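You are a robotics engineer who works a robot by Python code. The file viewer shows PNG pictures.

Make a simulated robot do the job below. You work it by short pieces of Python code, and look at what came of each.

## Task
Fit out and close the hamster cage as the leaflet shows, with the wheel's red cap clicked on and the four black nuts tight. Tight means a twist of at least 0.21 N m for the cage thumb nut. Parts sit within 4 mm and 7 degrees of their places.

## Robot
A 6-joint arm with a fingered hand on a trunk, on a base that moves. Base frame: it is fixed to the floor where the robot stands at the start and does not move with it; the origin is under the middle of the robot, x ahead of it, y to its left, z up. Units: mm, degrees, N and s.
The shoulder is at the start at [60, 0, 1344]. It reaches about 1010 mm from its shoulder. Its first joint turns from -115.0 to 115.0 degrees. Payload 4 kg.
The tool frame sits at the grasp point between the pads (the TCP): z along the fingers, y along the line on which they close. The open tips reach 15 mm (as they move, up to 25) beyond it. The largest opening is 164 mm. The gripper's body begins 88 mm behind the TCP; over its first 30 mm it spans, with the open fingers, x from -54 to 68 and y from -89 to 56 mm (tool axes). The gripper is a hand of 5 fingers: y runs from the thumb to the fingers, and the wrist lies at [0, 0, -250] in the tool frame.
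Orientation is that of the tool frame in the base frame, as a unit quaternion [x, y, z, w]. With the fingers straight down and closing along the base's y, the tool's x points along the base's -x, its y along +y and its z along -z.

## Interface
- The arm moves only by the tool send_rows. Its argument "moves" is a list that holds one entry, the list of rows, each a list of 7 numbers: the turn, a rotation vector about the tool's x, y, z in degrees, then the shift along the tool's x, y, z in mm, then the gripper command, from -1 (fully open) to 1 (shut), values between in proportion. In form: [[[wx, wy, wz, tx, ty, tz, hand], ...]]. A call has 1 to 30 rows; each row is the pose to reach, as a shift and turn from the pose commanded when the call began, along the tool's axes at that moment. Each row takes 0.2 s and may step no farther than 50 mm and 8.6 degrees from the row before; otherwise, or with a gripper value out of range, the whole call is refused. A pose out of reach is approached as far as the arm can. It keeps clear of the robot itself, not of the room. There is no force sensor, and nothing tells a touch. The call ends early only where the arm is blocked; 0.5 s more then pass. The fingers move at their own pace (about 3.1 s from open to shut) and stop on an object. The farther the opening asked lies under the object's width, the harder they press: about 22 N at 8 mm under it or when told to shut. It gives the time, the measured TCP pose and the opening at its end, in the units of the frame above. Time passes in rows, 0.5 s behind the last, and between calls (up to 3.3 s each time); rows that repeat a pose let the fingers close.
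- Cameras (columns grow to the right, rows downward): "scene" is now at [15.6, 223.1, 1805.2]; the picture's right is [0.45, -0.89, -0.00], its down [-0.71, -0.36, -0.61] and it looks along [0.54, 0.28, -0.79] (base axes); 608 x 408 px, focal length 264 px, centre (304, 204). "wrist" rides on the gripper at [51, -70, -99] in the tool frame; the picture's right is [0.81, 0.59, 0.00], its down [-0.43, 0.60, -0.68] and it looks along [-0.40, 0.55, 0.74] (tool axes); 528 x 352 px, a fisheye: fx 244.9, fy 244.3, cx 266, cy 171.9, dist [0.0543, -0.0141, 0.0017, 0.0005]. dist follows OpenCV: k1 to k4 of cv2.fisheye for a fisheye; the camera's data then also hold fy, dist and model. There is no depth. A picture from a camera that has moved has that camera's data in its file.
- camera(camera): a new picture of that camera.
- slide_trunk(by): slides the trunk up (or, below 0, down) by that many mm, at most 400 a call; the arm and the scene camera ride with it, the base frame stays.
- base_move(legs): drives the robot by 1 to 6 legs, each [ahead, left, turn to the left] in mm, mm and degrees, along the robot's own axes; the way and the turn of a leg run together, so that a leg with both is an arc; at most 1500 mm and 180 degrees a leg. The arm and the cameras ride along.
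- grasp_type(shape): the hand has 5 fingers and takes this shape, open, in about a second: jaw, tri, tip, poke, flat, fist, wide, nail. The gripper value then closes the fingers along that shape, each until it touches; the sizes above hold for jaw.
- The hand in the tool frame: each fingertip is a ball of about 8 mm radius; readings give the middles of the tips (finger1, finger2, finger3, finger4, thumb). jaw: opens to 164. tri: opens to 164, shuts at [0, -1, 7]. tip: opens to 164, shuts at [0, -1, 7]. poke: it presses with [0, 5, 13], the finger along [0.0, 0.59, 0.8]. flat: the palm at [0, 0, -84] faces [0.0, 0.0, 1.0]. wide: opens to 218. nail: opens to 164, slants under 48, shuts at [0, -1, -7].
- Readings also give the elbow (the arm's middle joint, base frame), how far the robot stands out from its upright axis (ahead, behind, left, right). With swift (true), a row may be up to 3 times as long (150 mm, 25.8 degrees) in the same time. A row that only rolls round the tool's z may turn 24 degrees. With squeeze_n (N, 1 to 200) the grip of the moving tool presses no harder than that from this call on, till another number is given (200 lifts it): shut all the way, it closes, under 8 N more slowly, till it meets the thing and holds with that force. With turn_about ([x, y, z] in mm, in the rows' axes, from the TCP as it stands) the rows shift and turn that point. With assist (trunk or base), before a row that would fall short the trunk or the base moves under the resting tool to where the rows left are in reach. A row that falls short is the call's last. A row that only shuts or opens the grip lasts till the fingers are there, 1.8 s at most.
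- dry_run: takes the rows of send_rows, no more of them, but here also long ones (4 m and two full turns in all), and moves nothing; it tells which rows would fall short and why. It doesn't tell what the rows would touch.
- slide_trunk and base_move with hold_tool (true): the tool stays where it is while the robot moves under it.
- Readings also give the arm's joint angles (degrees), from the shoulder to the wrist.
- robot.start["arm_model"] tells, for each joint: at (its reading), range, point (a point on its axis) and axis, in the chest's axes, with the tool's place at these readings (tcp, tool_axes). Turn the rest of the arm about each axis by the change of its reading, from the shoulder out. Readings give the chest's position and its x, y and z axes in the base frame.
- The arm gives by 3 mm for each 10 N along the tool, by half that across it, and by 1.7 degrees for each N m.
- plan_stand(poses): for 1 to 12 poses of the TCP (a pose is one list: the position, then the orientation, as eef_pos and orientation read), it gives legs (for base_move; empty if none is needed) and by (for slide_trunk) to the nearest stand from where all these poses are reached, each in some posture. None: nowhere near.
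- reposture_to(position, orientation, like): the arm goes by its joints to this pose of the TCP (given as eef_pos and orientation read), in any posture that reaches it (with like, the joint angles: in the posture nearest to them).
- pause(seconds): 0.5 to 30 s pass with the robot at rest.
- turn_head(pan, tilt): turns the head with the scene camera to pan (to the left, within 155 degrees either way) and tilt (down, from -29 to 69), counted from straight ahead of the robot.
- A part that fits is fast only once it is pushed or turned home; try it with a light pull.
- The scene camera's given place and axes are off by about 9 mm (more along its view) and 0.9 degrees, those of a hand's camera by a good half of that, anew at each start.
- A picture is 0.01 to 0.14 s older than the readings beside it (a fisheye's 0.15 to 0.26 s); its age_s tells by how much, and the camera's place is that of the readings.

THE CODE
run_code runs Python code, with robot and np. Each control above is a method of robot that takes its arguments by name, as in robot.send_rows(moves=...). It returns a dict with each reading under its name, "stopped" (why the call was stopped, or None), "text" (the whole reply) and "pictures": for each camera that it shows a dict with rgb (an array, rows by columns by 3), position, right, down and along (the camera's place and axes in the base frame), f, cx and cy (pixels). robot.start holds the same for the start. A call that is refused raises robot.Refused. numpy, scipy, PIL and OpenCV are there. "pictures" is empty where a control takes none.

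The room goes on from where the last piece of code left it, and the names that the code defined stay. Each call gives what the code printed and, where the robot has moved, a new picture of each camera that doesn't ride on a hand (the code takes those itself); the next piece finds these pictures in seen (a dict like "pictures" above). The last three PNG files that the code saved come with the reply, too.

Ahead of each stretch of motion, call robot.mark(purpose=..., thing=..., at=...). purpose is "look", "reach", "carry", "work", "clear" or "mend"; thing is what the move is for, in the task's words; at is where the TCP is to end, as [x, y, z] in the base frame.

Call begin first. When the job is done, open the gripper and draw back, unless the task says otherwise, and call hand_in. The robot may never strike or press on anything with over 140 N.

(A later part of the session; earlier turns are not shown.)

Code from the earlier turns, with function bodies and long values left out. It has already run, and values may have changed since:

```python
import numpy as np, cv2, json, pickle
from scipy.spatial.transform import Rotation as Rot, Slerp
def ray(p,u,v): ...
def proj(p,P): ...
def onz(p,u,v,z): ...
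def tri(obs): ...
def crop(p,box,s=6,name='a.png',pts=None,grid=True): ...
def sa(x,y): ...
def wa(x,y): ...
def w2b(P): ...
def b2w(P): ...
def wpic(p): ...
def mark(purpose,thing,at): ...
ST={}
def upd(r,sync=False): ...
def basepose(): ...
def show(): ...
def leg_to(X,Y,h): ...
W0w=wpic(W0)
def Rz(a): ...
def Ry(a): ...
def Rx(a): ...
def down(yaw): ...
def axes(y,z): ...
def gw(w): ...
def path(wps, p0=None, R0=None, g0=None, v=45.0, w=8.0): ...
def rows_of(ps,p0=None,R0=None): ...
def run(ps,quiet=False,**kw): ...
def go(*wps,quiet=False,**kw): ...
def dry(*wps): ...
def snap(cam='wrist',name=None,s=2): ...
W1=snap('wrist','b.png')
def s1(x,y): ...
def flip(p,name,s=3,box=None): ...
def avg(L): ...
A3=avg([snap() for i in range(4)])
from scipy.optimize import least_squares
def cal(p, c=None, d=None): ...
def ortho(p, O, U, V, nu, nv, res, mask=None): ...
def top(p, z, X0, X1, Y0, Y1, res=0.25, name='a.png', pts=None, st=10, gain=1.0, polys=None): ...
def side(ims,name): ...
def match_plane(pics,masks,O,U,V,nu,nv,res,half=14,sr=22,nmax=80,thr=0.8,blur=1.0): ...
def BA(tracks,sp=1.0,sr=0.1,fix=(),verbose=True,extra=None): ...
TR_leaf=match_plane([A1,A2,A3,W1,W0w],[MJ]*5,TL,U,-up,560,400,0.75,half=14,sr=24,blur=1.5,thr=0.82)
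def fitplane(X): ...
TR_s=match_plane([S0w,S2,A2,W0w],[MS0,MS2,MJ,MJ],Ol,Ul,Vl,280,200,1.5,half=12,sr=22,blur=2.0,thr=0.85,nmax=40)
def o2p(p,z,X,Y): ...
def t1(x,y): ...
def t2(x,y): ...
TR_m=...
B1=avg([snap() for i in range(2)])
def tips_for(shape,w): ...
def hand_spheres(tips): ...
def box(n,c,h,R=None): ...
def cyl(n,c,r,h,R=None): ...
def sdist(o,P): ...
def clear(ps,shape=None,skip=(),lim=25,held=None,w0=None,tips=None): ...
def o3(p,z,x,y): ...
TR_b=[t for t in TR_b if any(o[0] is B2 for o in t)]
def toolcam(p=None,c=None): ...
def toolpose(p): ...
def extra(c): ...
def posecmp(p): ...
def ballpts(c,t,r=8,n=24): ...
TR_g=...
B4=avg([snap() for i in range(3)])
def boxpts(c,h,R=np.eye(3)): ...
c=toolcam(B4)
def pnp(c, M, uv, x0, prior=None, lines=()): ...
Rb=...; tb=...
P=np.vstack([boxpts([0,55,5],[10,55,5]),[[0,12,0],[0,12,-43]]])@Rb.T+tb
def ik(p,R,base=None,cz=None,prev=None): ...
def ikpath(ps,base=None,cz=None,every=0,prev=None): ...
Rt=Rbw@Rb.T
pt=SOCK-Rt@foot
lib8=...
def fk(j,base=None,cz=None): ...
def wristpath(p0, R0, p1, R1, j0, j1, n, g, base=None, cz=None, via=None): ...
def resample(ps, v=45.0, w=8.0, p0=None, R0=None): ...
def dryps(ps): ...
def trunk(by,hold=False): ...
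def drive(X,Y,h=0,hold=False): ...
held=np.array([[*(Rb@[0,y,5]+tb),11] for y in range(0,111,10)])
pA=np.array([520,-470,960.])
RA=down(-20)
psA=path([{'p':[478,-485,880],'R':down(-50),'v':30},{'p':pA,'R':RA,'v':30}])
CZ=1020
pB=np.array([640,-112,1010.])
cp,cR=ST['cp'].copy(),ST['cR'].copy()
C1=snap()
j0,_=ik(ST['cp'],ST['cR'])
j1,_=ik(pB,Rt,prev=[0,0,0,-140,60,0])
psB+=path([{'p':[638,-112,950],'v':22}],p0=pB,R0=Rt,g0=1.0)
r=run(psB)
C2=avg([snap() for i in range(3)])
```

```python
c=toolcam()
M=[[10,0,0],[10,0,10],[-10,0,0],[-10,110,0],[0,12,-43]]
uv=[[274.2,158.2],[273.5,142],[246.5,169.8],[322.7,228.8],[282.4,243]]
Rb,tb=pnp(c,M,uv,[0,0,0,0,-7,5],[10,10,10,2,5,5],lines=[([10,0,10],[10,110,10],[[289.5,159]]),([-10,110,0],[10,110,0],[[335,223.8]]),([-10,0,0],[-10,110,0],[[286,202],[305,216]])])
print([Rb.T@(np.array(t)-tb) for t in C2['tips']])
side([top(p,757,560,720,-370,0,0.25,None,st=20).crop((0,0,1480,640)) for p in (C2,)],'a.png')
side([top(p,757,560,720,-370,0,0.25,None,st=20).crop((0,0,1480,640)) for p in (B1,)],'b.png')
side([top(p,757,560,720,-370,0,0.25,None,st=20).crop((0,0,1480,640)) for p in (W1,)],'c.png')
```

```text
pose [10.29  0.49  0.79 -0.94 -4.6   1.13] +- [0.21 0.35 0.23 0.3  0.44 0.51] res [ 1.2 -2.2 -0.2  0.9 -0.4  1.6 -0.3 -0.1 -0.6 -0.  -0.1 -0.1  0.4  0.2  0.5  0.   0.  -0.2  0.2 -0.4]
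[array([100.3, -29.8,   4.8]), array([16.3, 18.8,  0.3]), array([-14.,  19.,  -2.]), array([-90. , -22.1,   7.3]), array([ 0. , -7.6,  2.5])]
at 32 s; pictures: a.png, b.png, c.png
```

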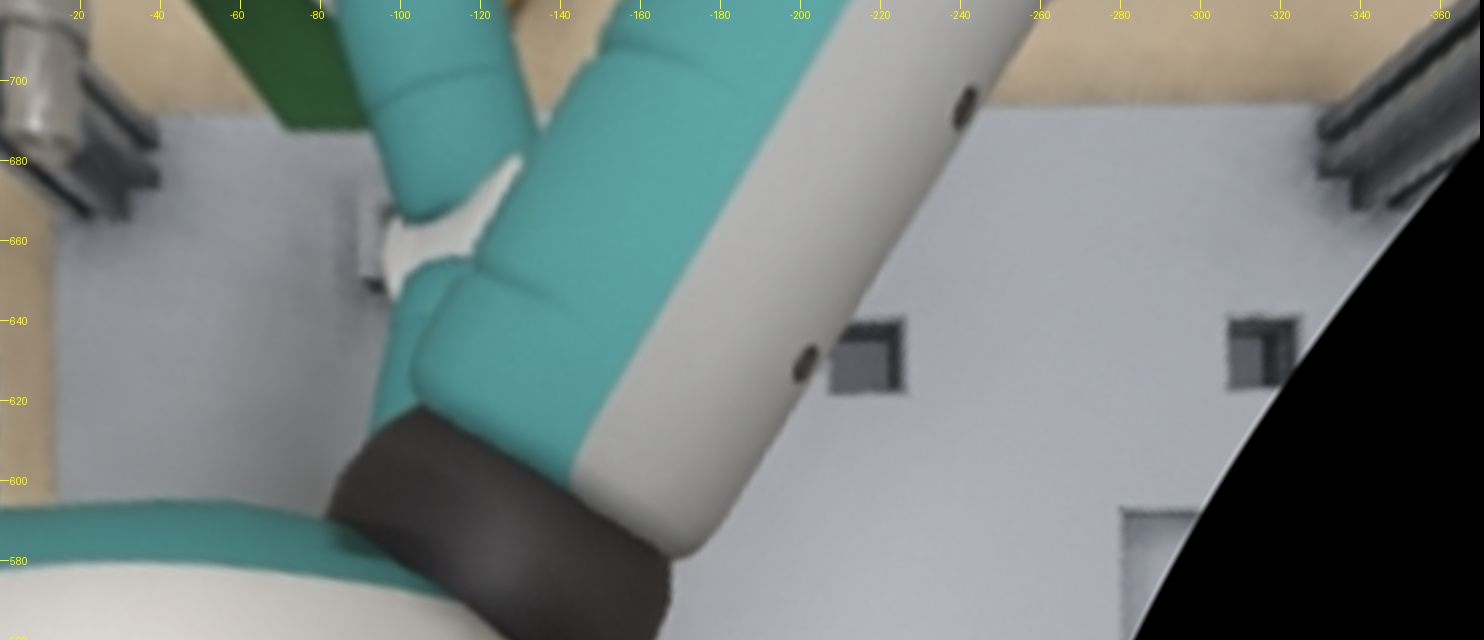

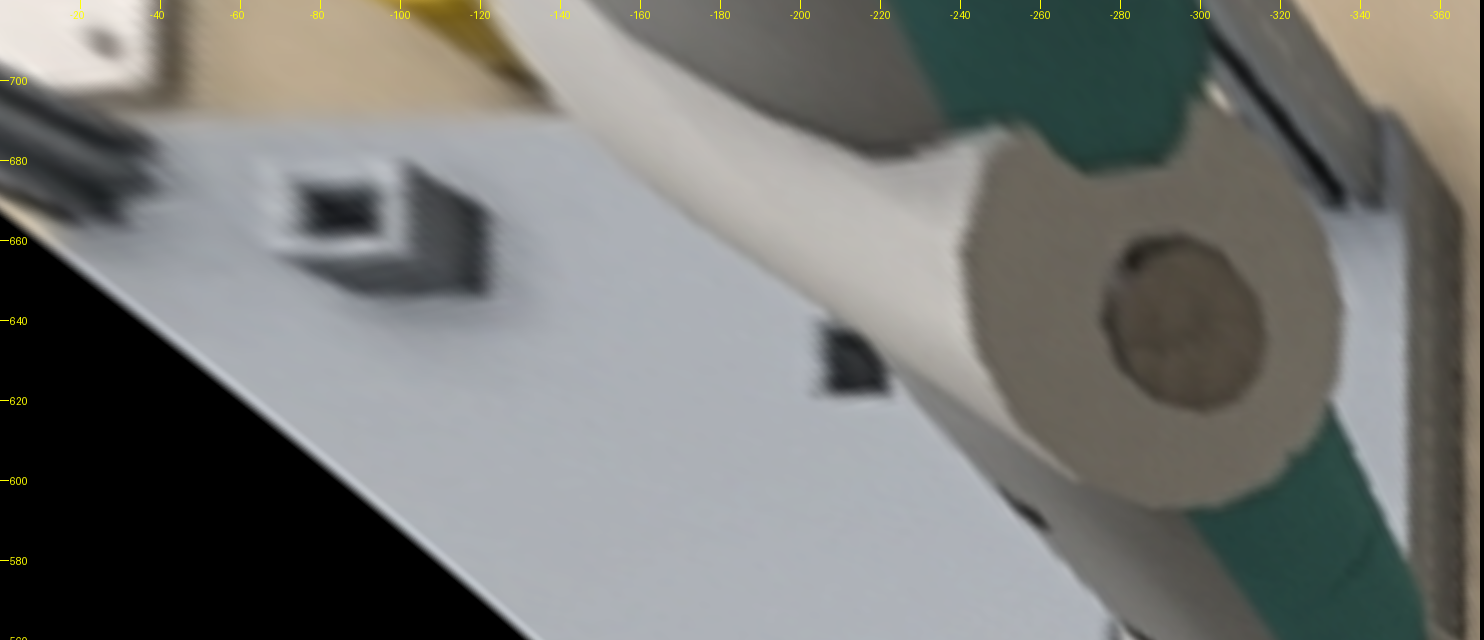

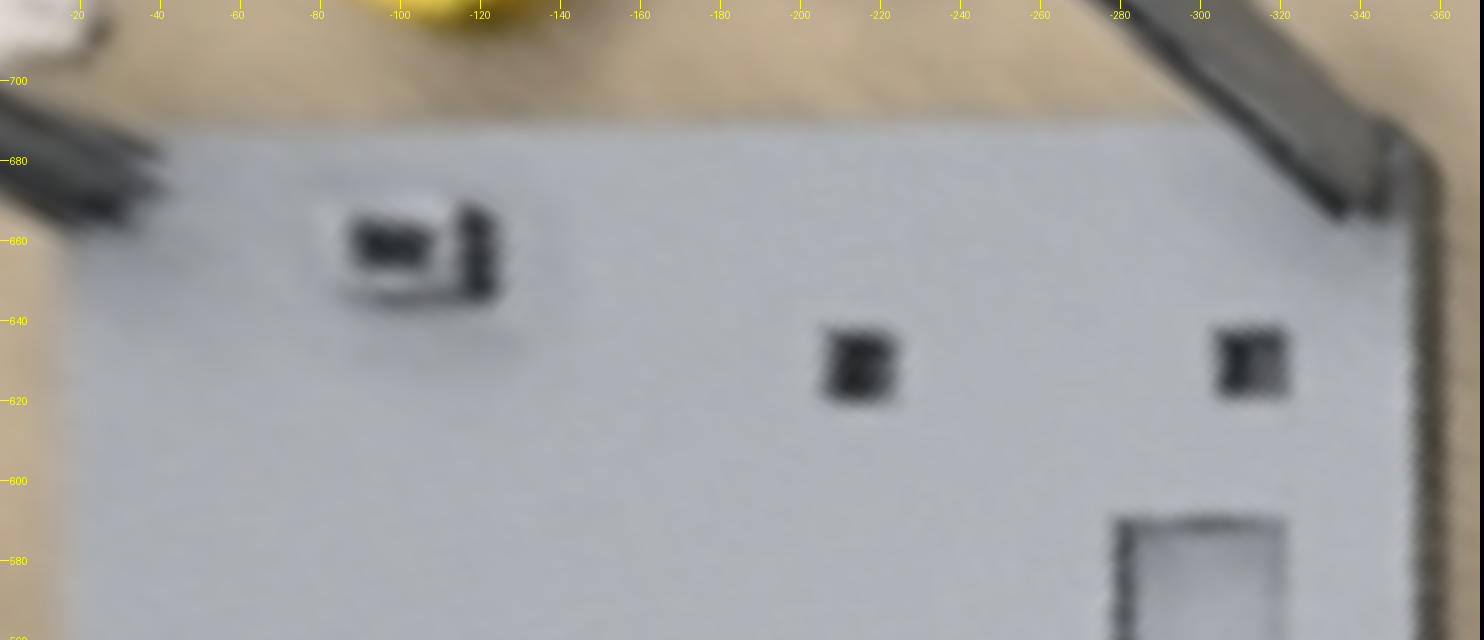

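```python
def tv(p,x,y,z=757,X1=720,Y1=0,res=.25): return o2p(p,z,X1-y*res,Y1-x*res)
h1=[tv(C2,866.5,355.5),tv(B1,853,357),tv(W1,859,365),TR_m[0][1],TR_m[0][2],TR_m[0][3]]
h2=[tv(C2,1264,353),tv(W1,1252,362),TR_m[1][1],TR_m[1][2],TR_m[1][3]]
rc=[tv(C2,1119,508),tv(W1,1112,516)]
sk=[tv(B1,339,209),tv(W1,391,244),(W0w,352.6,205.6)]
skc=[tv(B1,490,297),tv(W1,498,302)]
pc=[tv(C2,125,220),tv(B1,125,226),tv(W1,128,227)]
TR_m2=[h1,h2,rc,sk,skc,pc]
TRK=TR_leaf+TR_s+TR_b+TR_g
B1['d']=A3['d'].copy()
X=BA(TRK+TR_m2,extra=extra); print(X[-6:]); posecmp(C2)
side([top(p,766.5,635,680,-130,-80,0.1,None) for p in (C2,B1,W1)],'a.png')
side([top(p,756,650,700,-50,0,0.1,None) for p in (C2,B1,W1)],'b.png')
```

```text
wrist [-0.38  0.1  -0.2  -0.54 -2.73 -4.95] +- [0.09 0.09 0.07 0.27 0.58 0.74]
scene [  0.82  -0.56   0.03   3.    -5.41 -10.19] +- [0.22 0.2  0.16 3.99 4.25 3.41]
wrist 2 123 med 0.05 [ 0.06  0.03 -0.1   0.78 -1.54 -0.21]
wrist 7 186 med 0.04 [-0.08 -0.05  0.03  0.12  0.36  0.95]
wrist 1 133 med 0.08 [-0.08  0.01 -0.05 -0.23 -0.89 -0.46]
wrist W0 212 med 0.10 [ 0.07 -0.05  0.01  1.02  0.25 -0.42]
wrist 11 151 med 0.06 [-0.02  0.   -0.01 -1.    0.36 -0.11]
scene S0 98 med 0.06 [-0.    0.02  0.01 -0.04 -0.18 -0.08]
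scene 6 96 med 0.06 [ 0.01 -0.03 -0.01  0.05 -0.    0.3 ]
wrist 24 31 med 0.04 [-0.02 -0.01  0.05  0.03  1.63  0.64]
wrist 39 4 med 0.04 [ 0.02  0.03 -0.01 -0.62  0.18 -0.2 ]
wrist 21 4 med 0.06 [-0.03  0.02  0.   -0.14 -0.21 -0.44]
scene 15 2 med 0.09 [ 0.01 -0.01  0.    0.04  0.04  0.03]
[[ 629.3 -215.9  758.5]
 [ 629.6 -314.3  759.1]
 [ 591.3 -278.6  758.7]
 [ 655.  -109.1  769.5]
 [ 644.9 -124.5  757.8]
 [ 664.   -30.6  756.3]]
39 true [ 636.  -113.9  952.3] -cmd [-2.  -1.9  2.3] -read [-0.5 -2.8 -0.2] rot-cmd [ 0.5  0.  -0.1]
at 32 s; pictures: a.png, b.png
```

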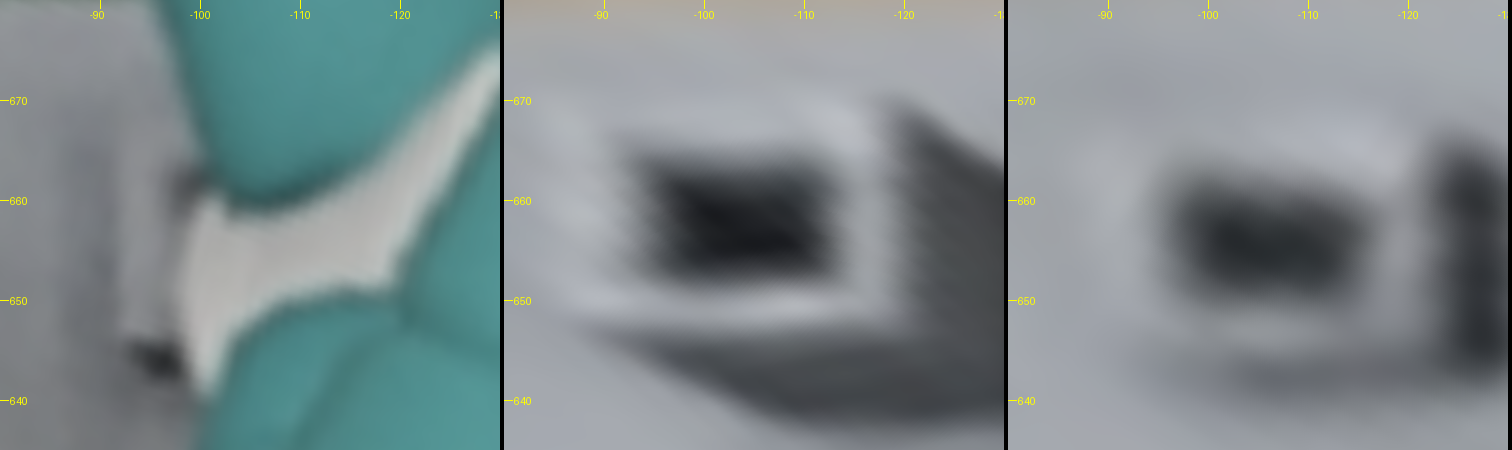

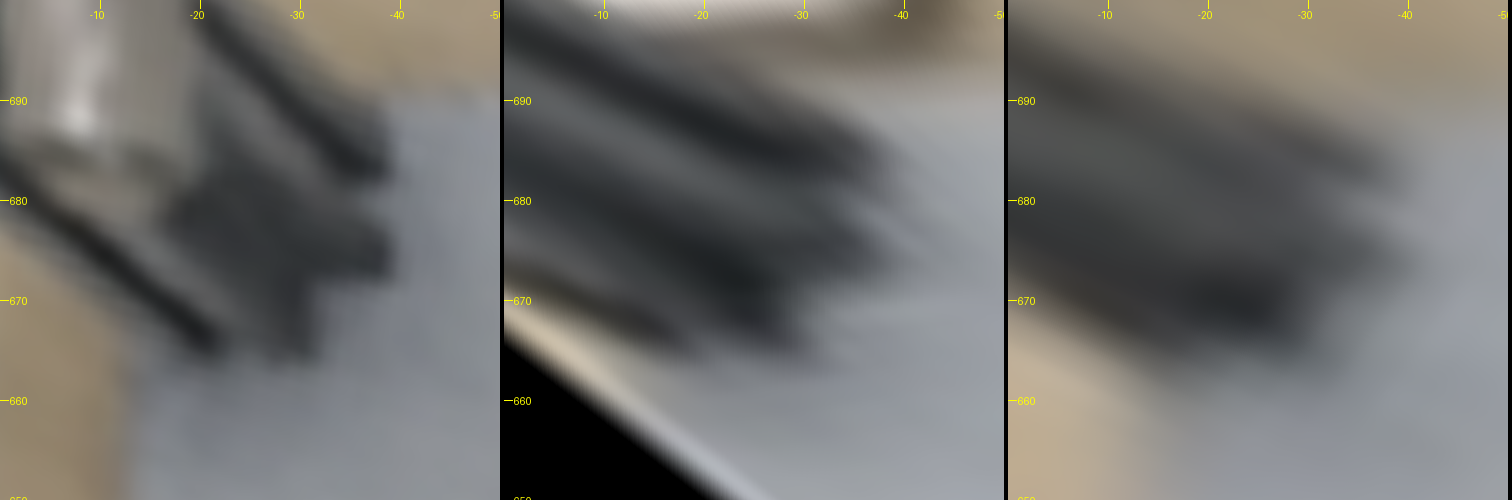

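```python
TRK=TRK+TR_m2
ZF=759.; box('floor',[569.5,-182,749.5],[121,171,9.5]); box('pBL',[676,-27.5,840],[12,12,85])
SOCK=np.array([655.5,-109.3,769.5])
t,R=toolpose(C2); dp=t-C2['cp']; dR=R@C2['cR'].T
Rbw=Ry(-1.0)@Rz(0.3+2.0)@np.stack([[0,-1,0],[0,0,-1],[1,0,0]],1)
Rt=Rbw@Rb.T; foot=Rb@[0,110,5]+tb; pt=SOCK-Rt@foot; print(pt,Rt[:,2]*100,pt+Rt@C2['tips'][3])
held=np.array([[*(Rb@[0,y,5]+tb),6] for y in range(0,105,10)])
clear(path([{'p':pt+[-8,0,20],'R':Rt},{'p':pt+[0,0,5]},{'p':pt-[0,0,22]}]),tips=C2['tips'],lim=30)
ps=path([{'p':pt+[-7,0,22]-dp,'R':dR.T@Rt,'v':20},{'p':pt+[0,0,5]-dp,'v':8}]); ikpath(ps)
r=run(ps); print(r['fingertips'])
C3=avg([snap() for i in range(3)]); posecmp(C3); flip(C3,'a.png',2.5)
Pb=np.vstack([boxpts([0,55,5],[10,55,5]),[[0,12,0],[0,12,-43]]])
crop(C3,(220,110,390,290),8,'b.png',pts=np.vstack([proj(c,Pb@Rb.T+tb),proj(cal(C3),boxpts(SOCK,[6,11,0])),proj(cal(C3),boxpts(SOCK,[11.5,16.5,0]))]))
```

```text
[ 646.8 -110.6  875.1] [ 98.6   4.7 -16.1] [651.9 -19.2 901.5]
rows 4 clear: [('pBL', (4.1, 'f4t', 2)), ('pFL', (21.1, 'palm', 0))]
margin [ 80.9  40.5   9.1  13.9  11.8 160. ] max step [0.4 3.  0.7 1.6 1.3 1.6] last [ -29.8   32.   134.8 -150.1   69.2   -7.9]
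t 33.6 p [ 647.2 -109.   878.8] cmd [ 648.8 -108.7  877.7] rot err [ 0.3 -0.3  0.1] w 32.0 J [-29.4, 31.4, 0.0, 135.7, -150.6, 69.8, -7.2] base [  42.7 -301.     1.1] chest z 1023.7 stopped None
[[99.8, -33.3, -0.2], [15.1, 14.1, 4.7], [-15.5, 13.9, 4.2], [-90.6, -28.9, 5.0], [-0.8, -12.5, 2.2]]
wrist pic 42
wrist pic 43
wrist pic 44
42 true [ 647.7 -110.2  877.9] -cmd [-1.1 -1.5  0.2] -read [ 0.5 -1.2 -0.9] rot-cmd [ 0.3 -0.4  0.1]
at 34 s; pictures: scene, a.png, b.png
```

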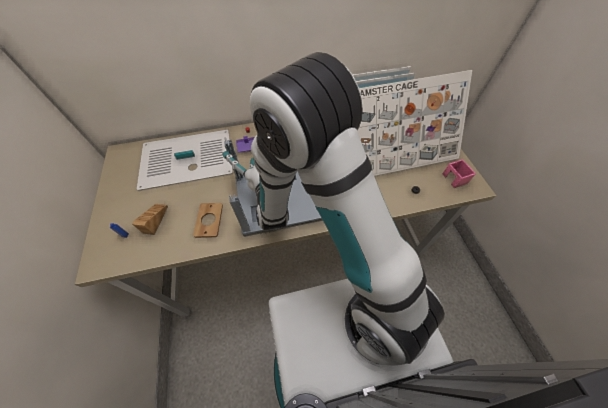

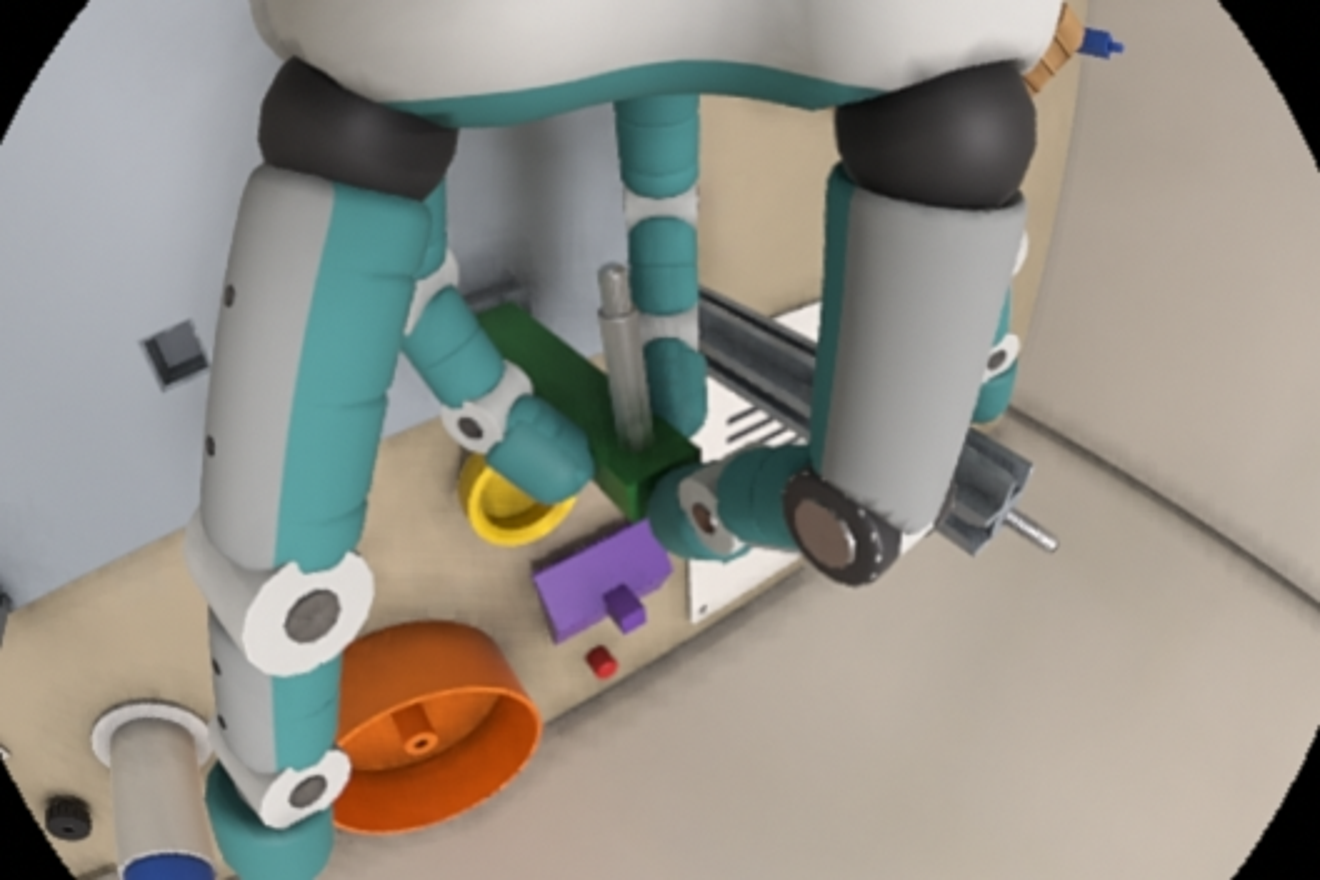

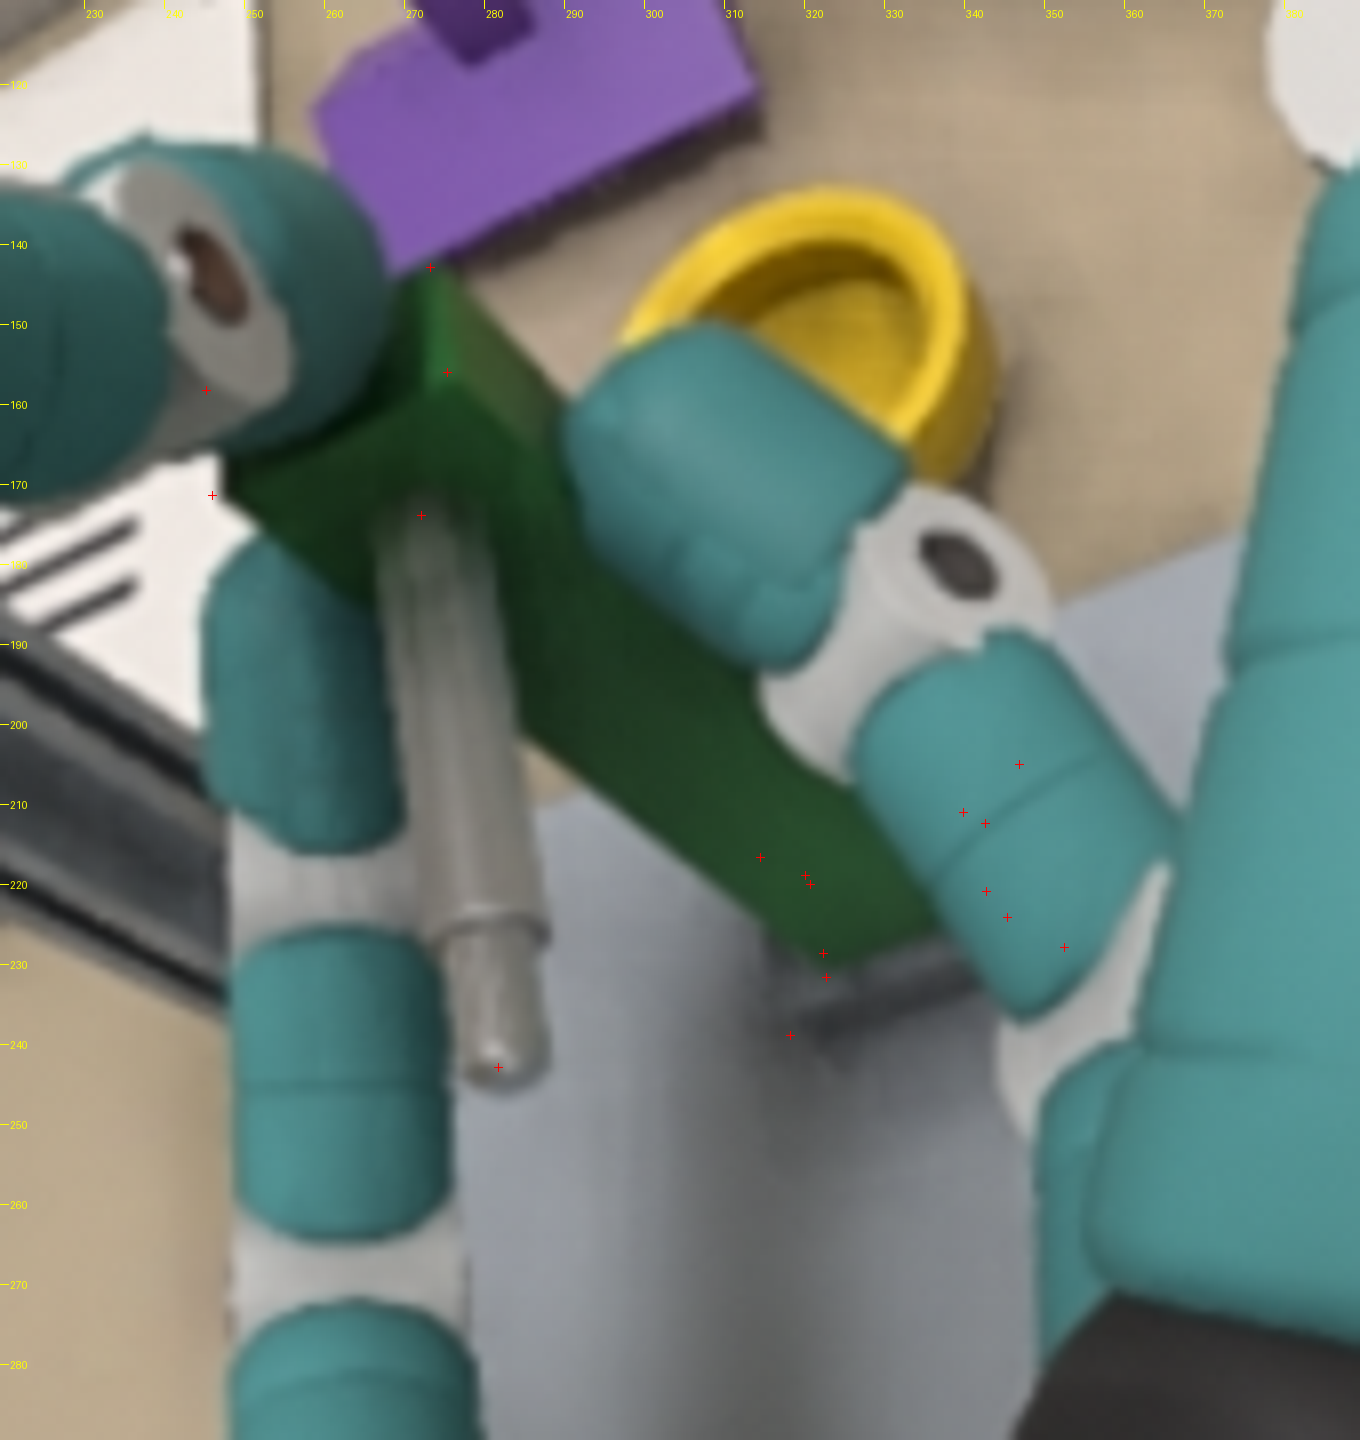

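```python
def enh(p,box,s,name=None,pts=None,lo=None,hi=None,g=1.0):
    q=dict(p); a=p['rgb'].astype(float); sub=a[box[1]:box[3],box[0]:box[2]]
    lo=np.percentile(sub,0.5) if lo is None else lo; hi=np.percentile(sub,99) if hi is None else hi
    q['rgb']=(np.clip((a-lo)/(hi-lo),0,1)**g*255).astype(np.uint8)
    return crop(q,box,s,name or 'tmp.png',pts=pts)
C3=avg([C3]+[snap() for i in range(5)])
enh(C3,(300,205,355,255),20,'a.png',hi=130)
side([top(p,759,610,650,-236,-196,0.08,None,st=5) for p in (C2,C3)],'b.png')
top(C3,769.5,630,680,-135,-85,0.05,'c.png',st=5,gain=1.6)
```

```text
wrist pic 45
wrist pic 46
wrist pic 47
wrist pic 48
wrist pic 49
at 34 s; pictures: a.png, b.png, c.png
```

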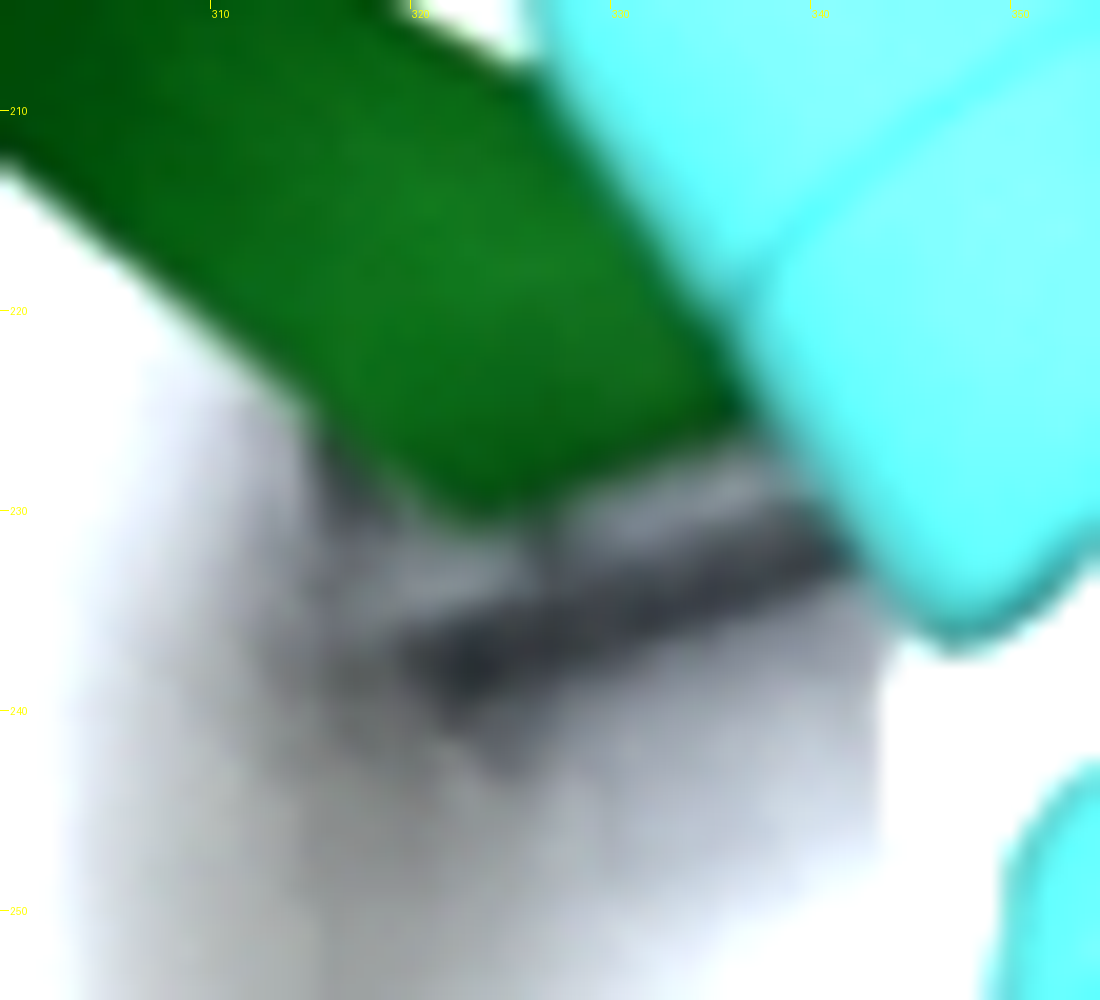

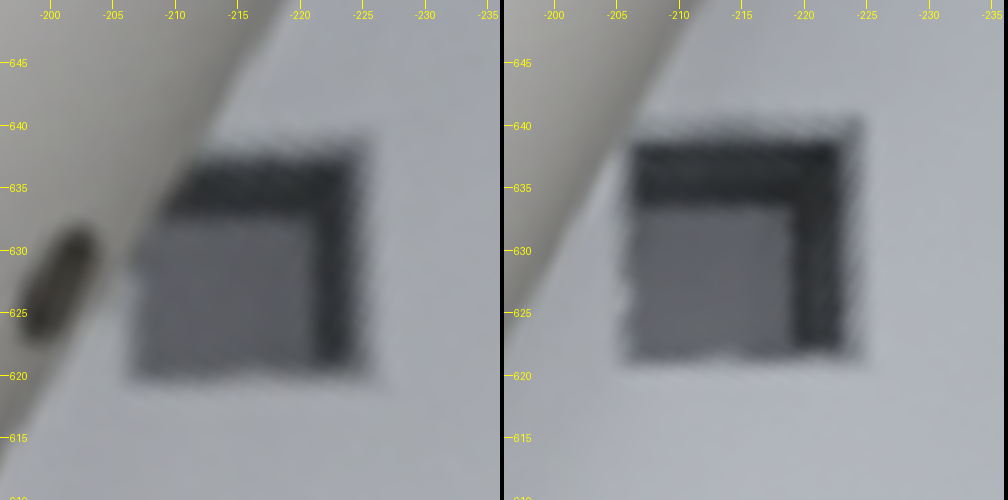

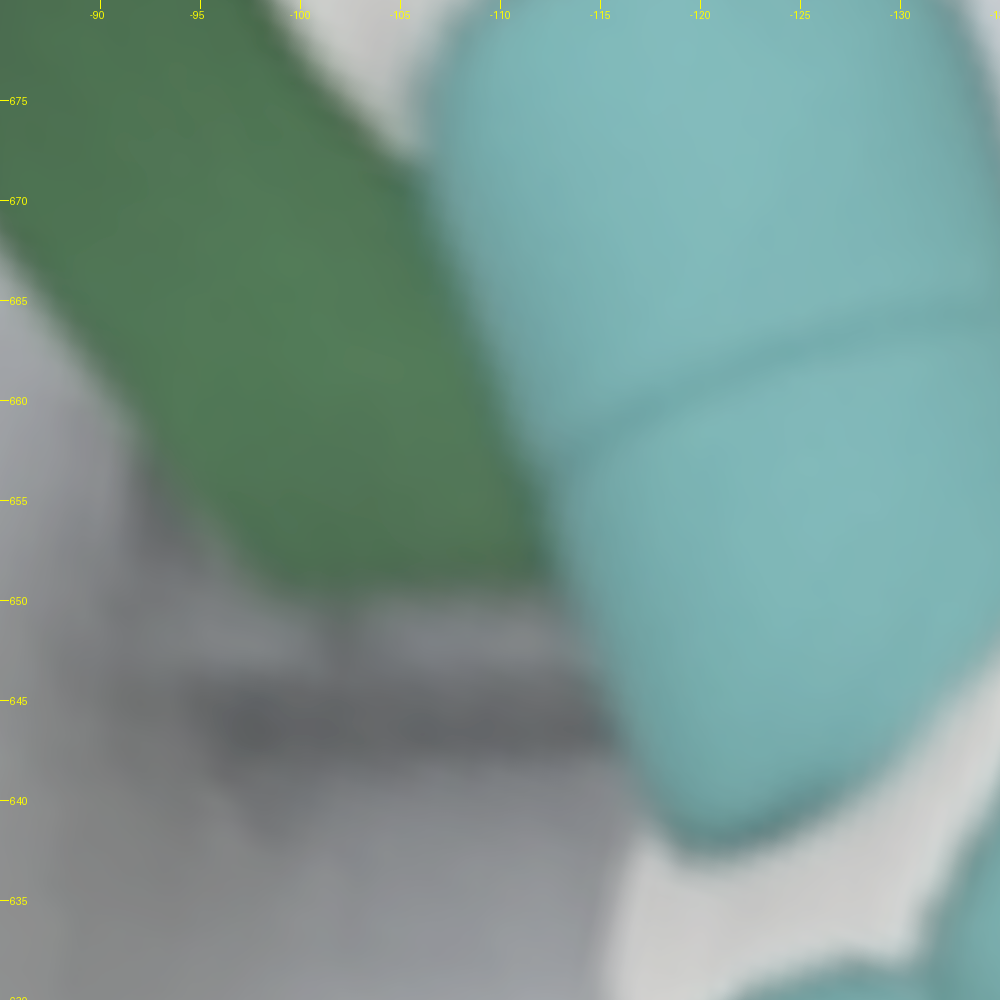

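```python
uv=[[274.2,158.0],[273.5,142],[246.5,169.5],[323.2,231.0],[282.2,242.3]]
Rb,tb=pnp(c,M,uv,[0,0,0,0,-7,5],[10,10,10,2,5,5],lines=[([10,0,10],[10,110,10],[[289.5,159]]),([-10,110,0],[10,110,0],[[335,226.4]]),([-10,0,0],[-10,110,0],[[286,202],[305,216.4]])])
t,R=toolpose(C3); fw=t+R@(Rb@[0,110,5]+tb); print('foot',fw,'bar axis',R@Rb[:,1]*100,'x',R@Rb[:,0]*100)
tgt=np.array([656.8,-108.2]); d=np.array([*(tgt-fw[:2]),0]); print(d)
p=ST['cp']+d
r=go({'p':p+[0,0,0.5]},{'p':p-[0,0,11],'v':3}); print(r['fingertips'])
C4=avg([snap() for i in range(4)]); posecmp(C4)
crop(C4,(220,110,390,290),6,'a.png',pts=np.vstack([proj(c,Pb@Rb.T+tb)])); enh(C4,(300,195,355,245),20,'b.png',hi=130)
```

```text
pose [ 9.07  0.14  0.59 -0.94 -4.5   1.49] +- [0.21 0.35 0.23 0.3  0.44 0.51] res [ 1.3 -2.4 -0.1  0.8 -0.3  1.7  0.1 -0.3 -0.7 -0.  -0.2  0.2 -0.1 -0.2  0.5  0.   0.  -0.2  0.3 -0.4]
foot [ 655.2 -109.6  772.1] bar axis [   0.3   -0.7 -100. ] x [  4.8 -99.9   0.7]
[1.6 1.4 0. ]
t 34.9 p [ 649.3 -106.8  867.9] cmd [ 650.4 -107.3  866.7] rot err [ 0.3 -0.4  0.3] w 32.2 J [-29.5, 33.6, 0.0, 134.7, -150.7, 70.9, -6.7] base [  42.7 -301.     1.1] chest z 1023.7 stopped None
[[99.8, -33.3, -0.2], [15.1, 14.1, 4.7], [-14.5, 14.4, 3.1], [-91.0, -29.5, 3.8], [0.4, -14.1, 2.2]]
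wrist pic 50
wrist pic 51
wrist pic 52
wrist pic 53
50 true [ 649.4 -108.2  868.1] -cmd [-1.1 -0.9  1.4] -read [ 0.  -1.4  0.2] rot-cmd [ 0.3 -0.3  0.1]
at 35 s; pictures: scene, a.png, b.png
```

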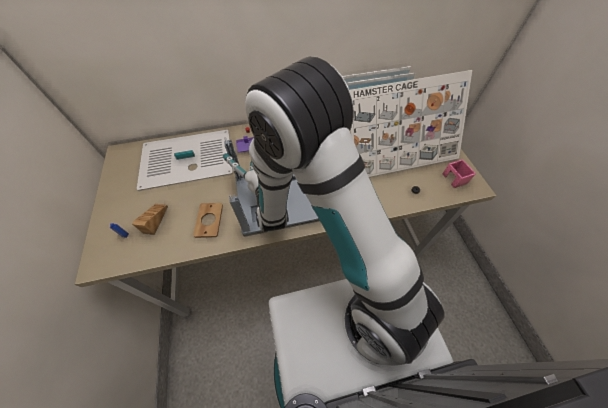

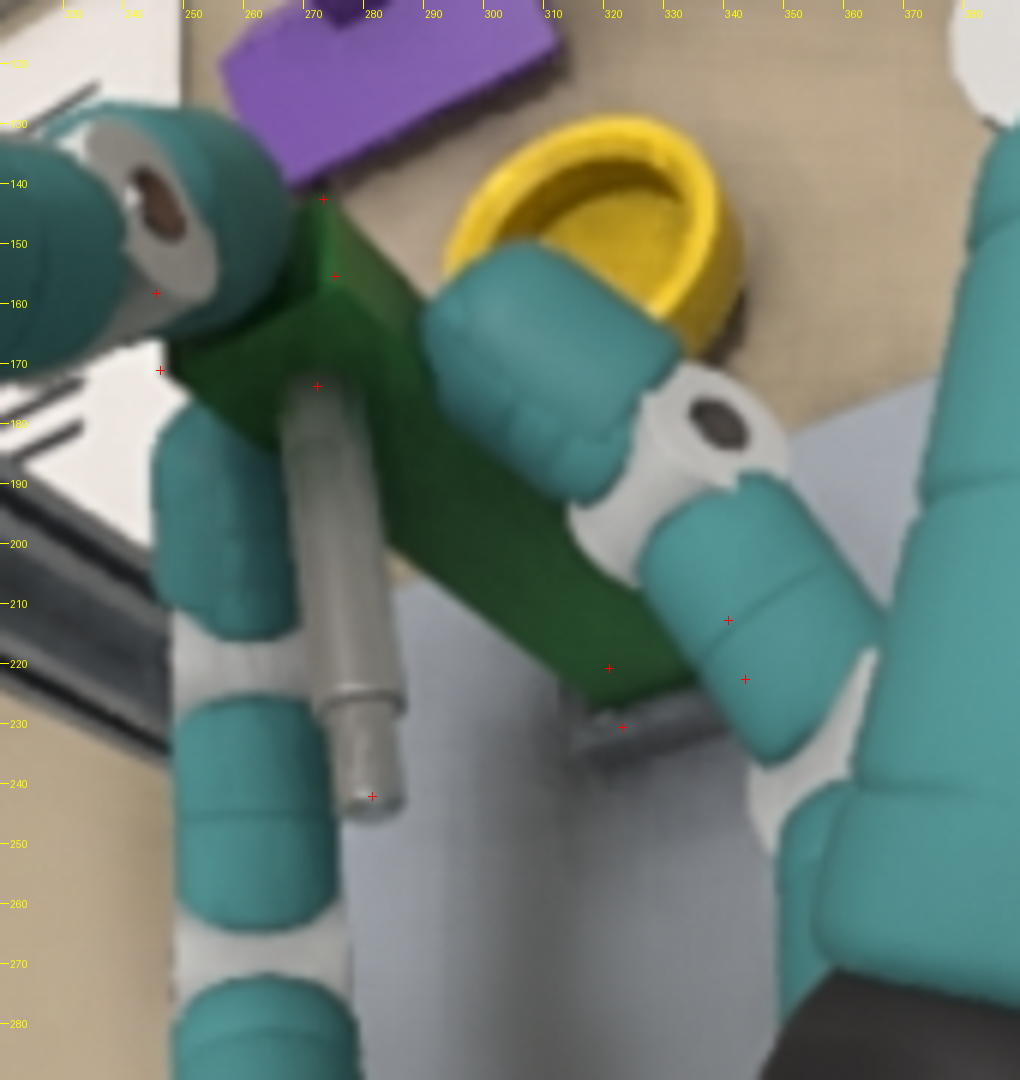

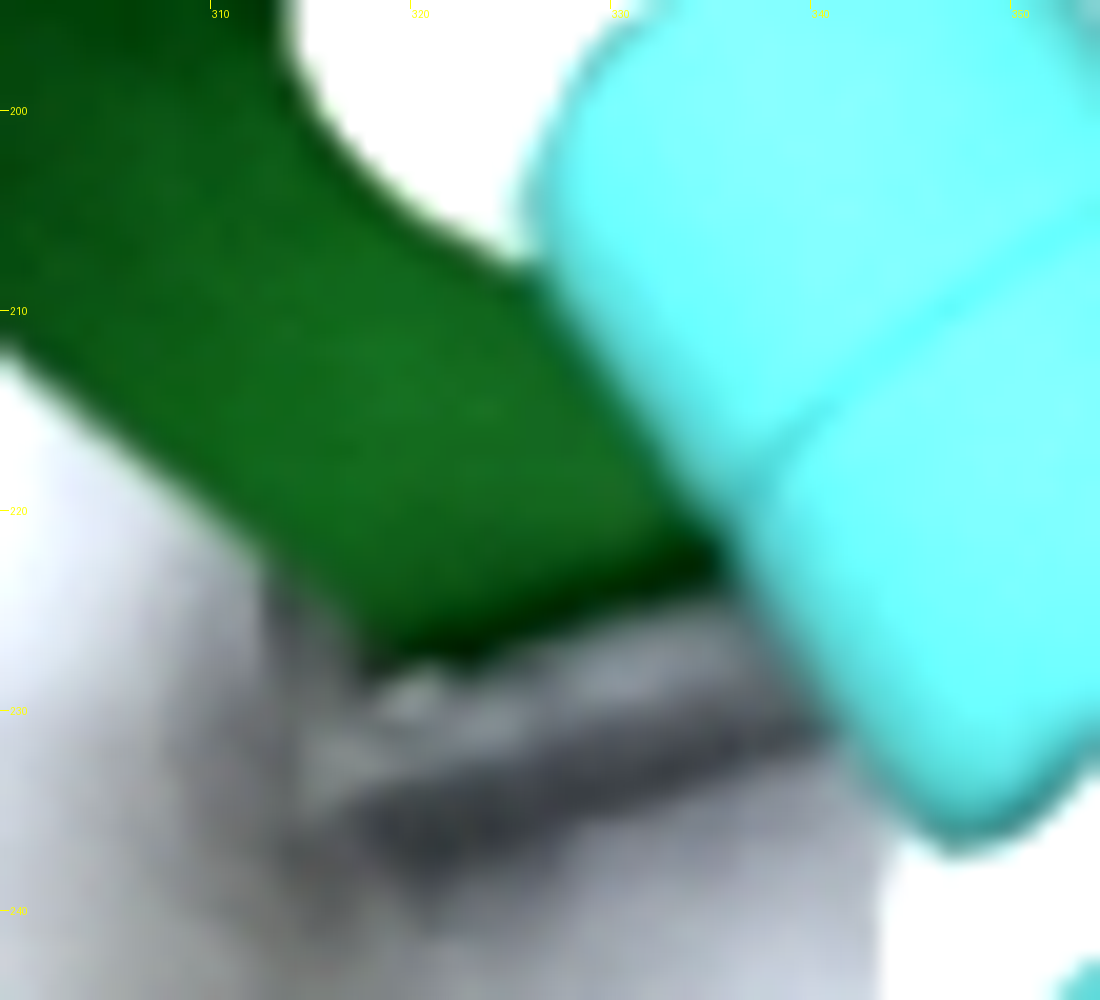

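```python
p=ST['cp'].copy()
mark('work','green wheel stand',p-[0,0,19])
r=go({'p':p-[0,0,19],'v':4,'hold':1}); print(r['fingertips'])
C5=avg([snap() for i in range(4)]); posecmp(C5)
crop(C5,(220,110,390,290),7,'a.png',pts=np.vstack([proj(c,Pb@Rb.T+tb)]))
```

```text
t 36.2 p [ 647.9 -106.1  849.8] cmd [ 650.4 -107.3  847.7] rot err [ 0.3 -0.4  0.3] w 33.4 J [-29.5, 37.1, 0.0, 133.6, -151.1, 73.0, -5.4] base [  42.7 -301.     1.1] chest z 1023.7 stopped None
[[99.8, -33.3, -0.2], [15.1, 14.1, 4.7], [-14.5, 14.4, 3.1], [-92.8, -30.2, 3.3], [0.4, -14.1, 2.2]]
wrist pic 54
wrist pic 55
wrist pic 56
wrist pic 57
54 true [ 649.1 -107.3  849.9] -cmd [-1.3 -0.   2.2] -read [ 1.2 -1.3  0.1] rot-cmd [ 0.3 -0.4  0. ]
at 36 s; pictures: scene, a.png
```

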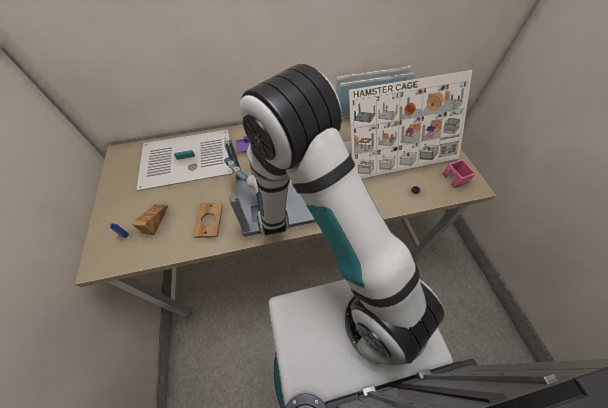

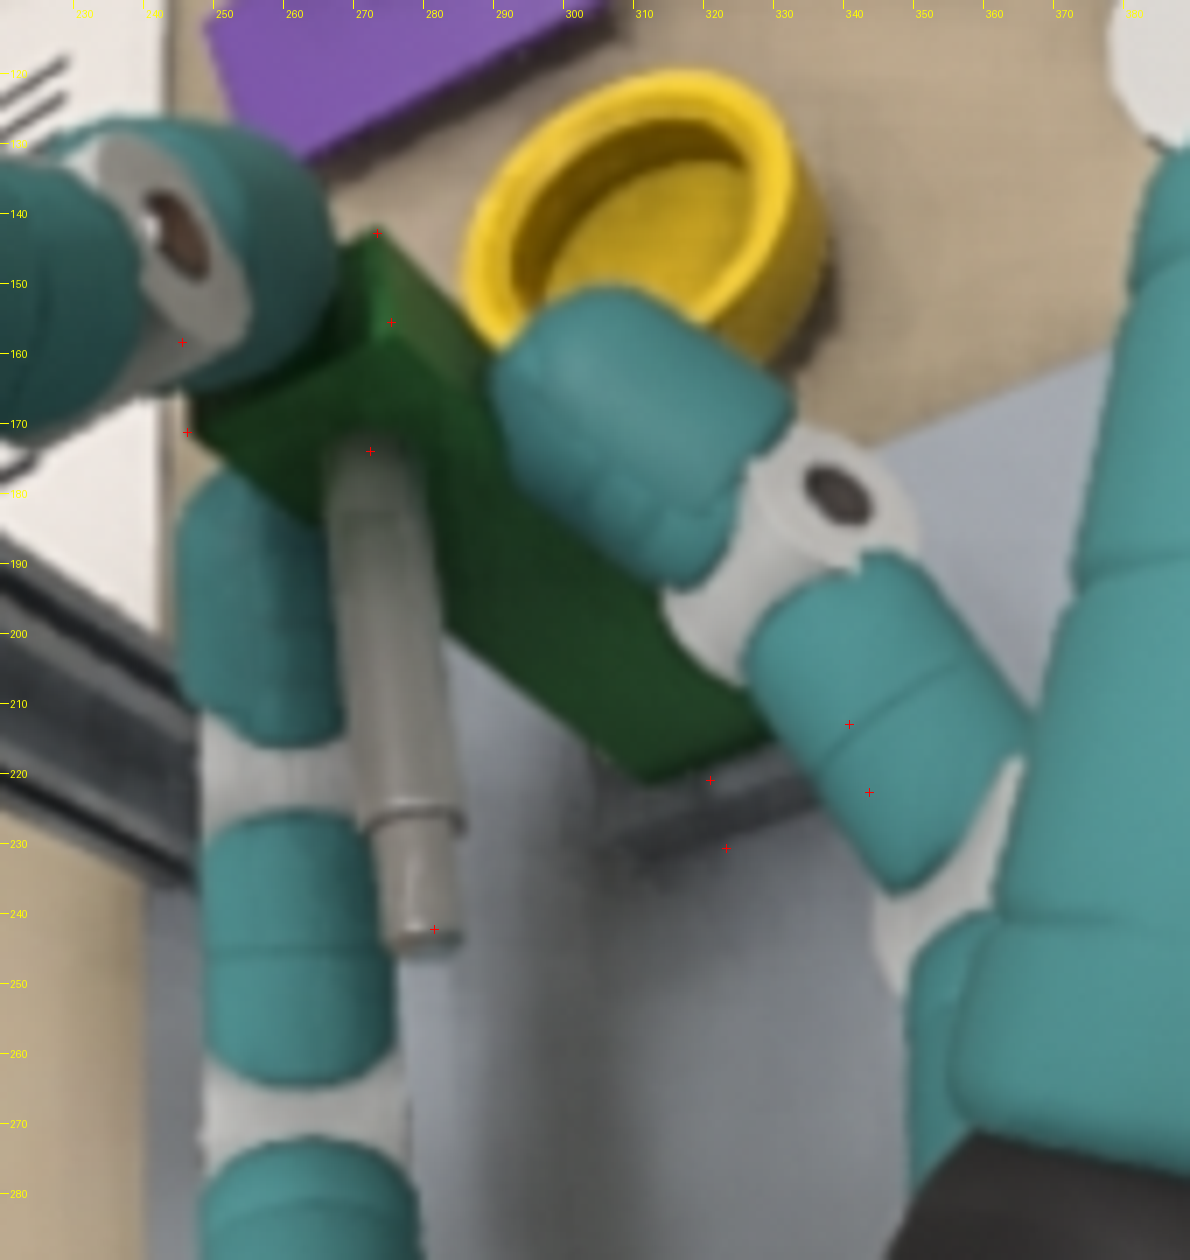

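```python
p=ST['cp'].copy()
r=go({'p':p-[0,0,4],'v':2,'hold':1}); print(r['fingertips'])
C6=avg([snap() for i in range(4)]); posecmp(C6)
side([crop(q,(235,120,345,255),7,'a.png',pts=np.vstack([proj(c,Pb@Rb.T+tb)])) for q in (C5,C6)],'a.png')
```

```text
t 37.2 p [ 650.8 -106.8  847.1] cmd [ 650.4 -107.3  843.7] rot err [ 0.1 -0.3  0.2] w 33.7 J [-29.4, 37.5, 0.0, 133.3, -151.2, 73.0, -5.6] base [  42.7 -301.     1.1] chest z 1023.8 stopped None
[[99.8, -33.3, -0.2], [15.1, 13.9, 3.1], [-14.7, 12.4, 3.0], [-92.8, -30.2, 3.3], [-0.9, -15.5, 1.3]]
wrist pic 58
wrist pic 59
wrist pic 60
wrist pic 61
58 true [ 650.4 -106.5  847.7] -cmd [-0.   0.7  4. ] -read [-0.4  0.3  0.6] rot-cmd [ 0.1 -0.4  0.1]
at 37 s; pictures: scene, a.png
```

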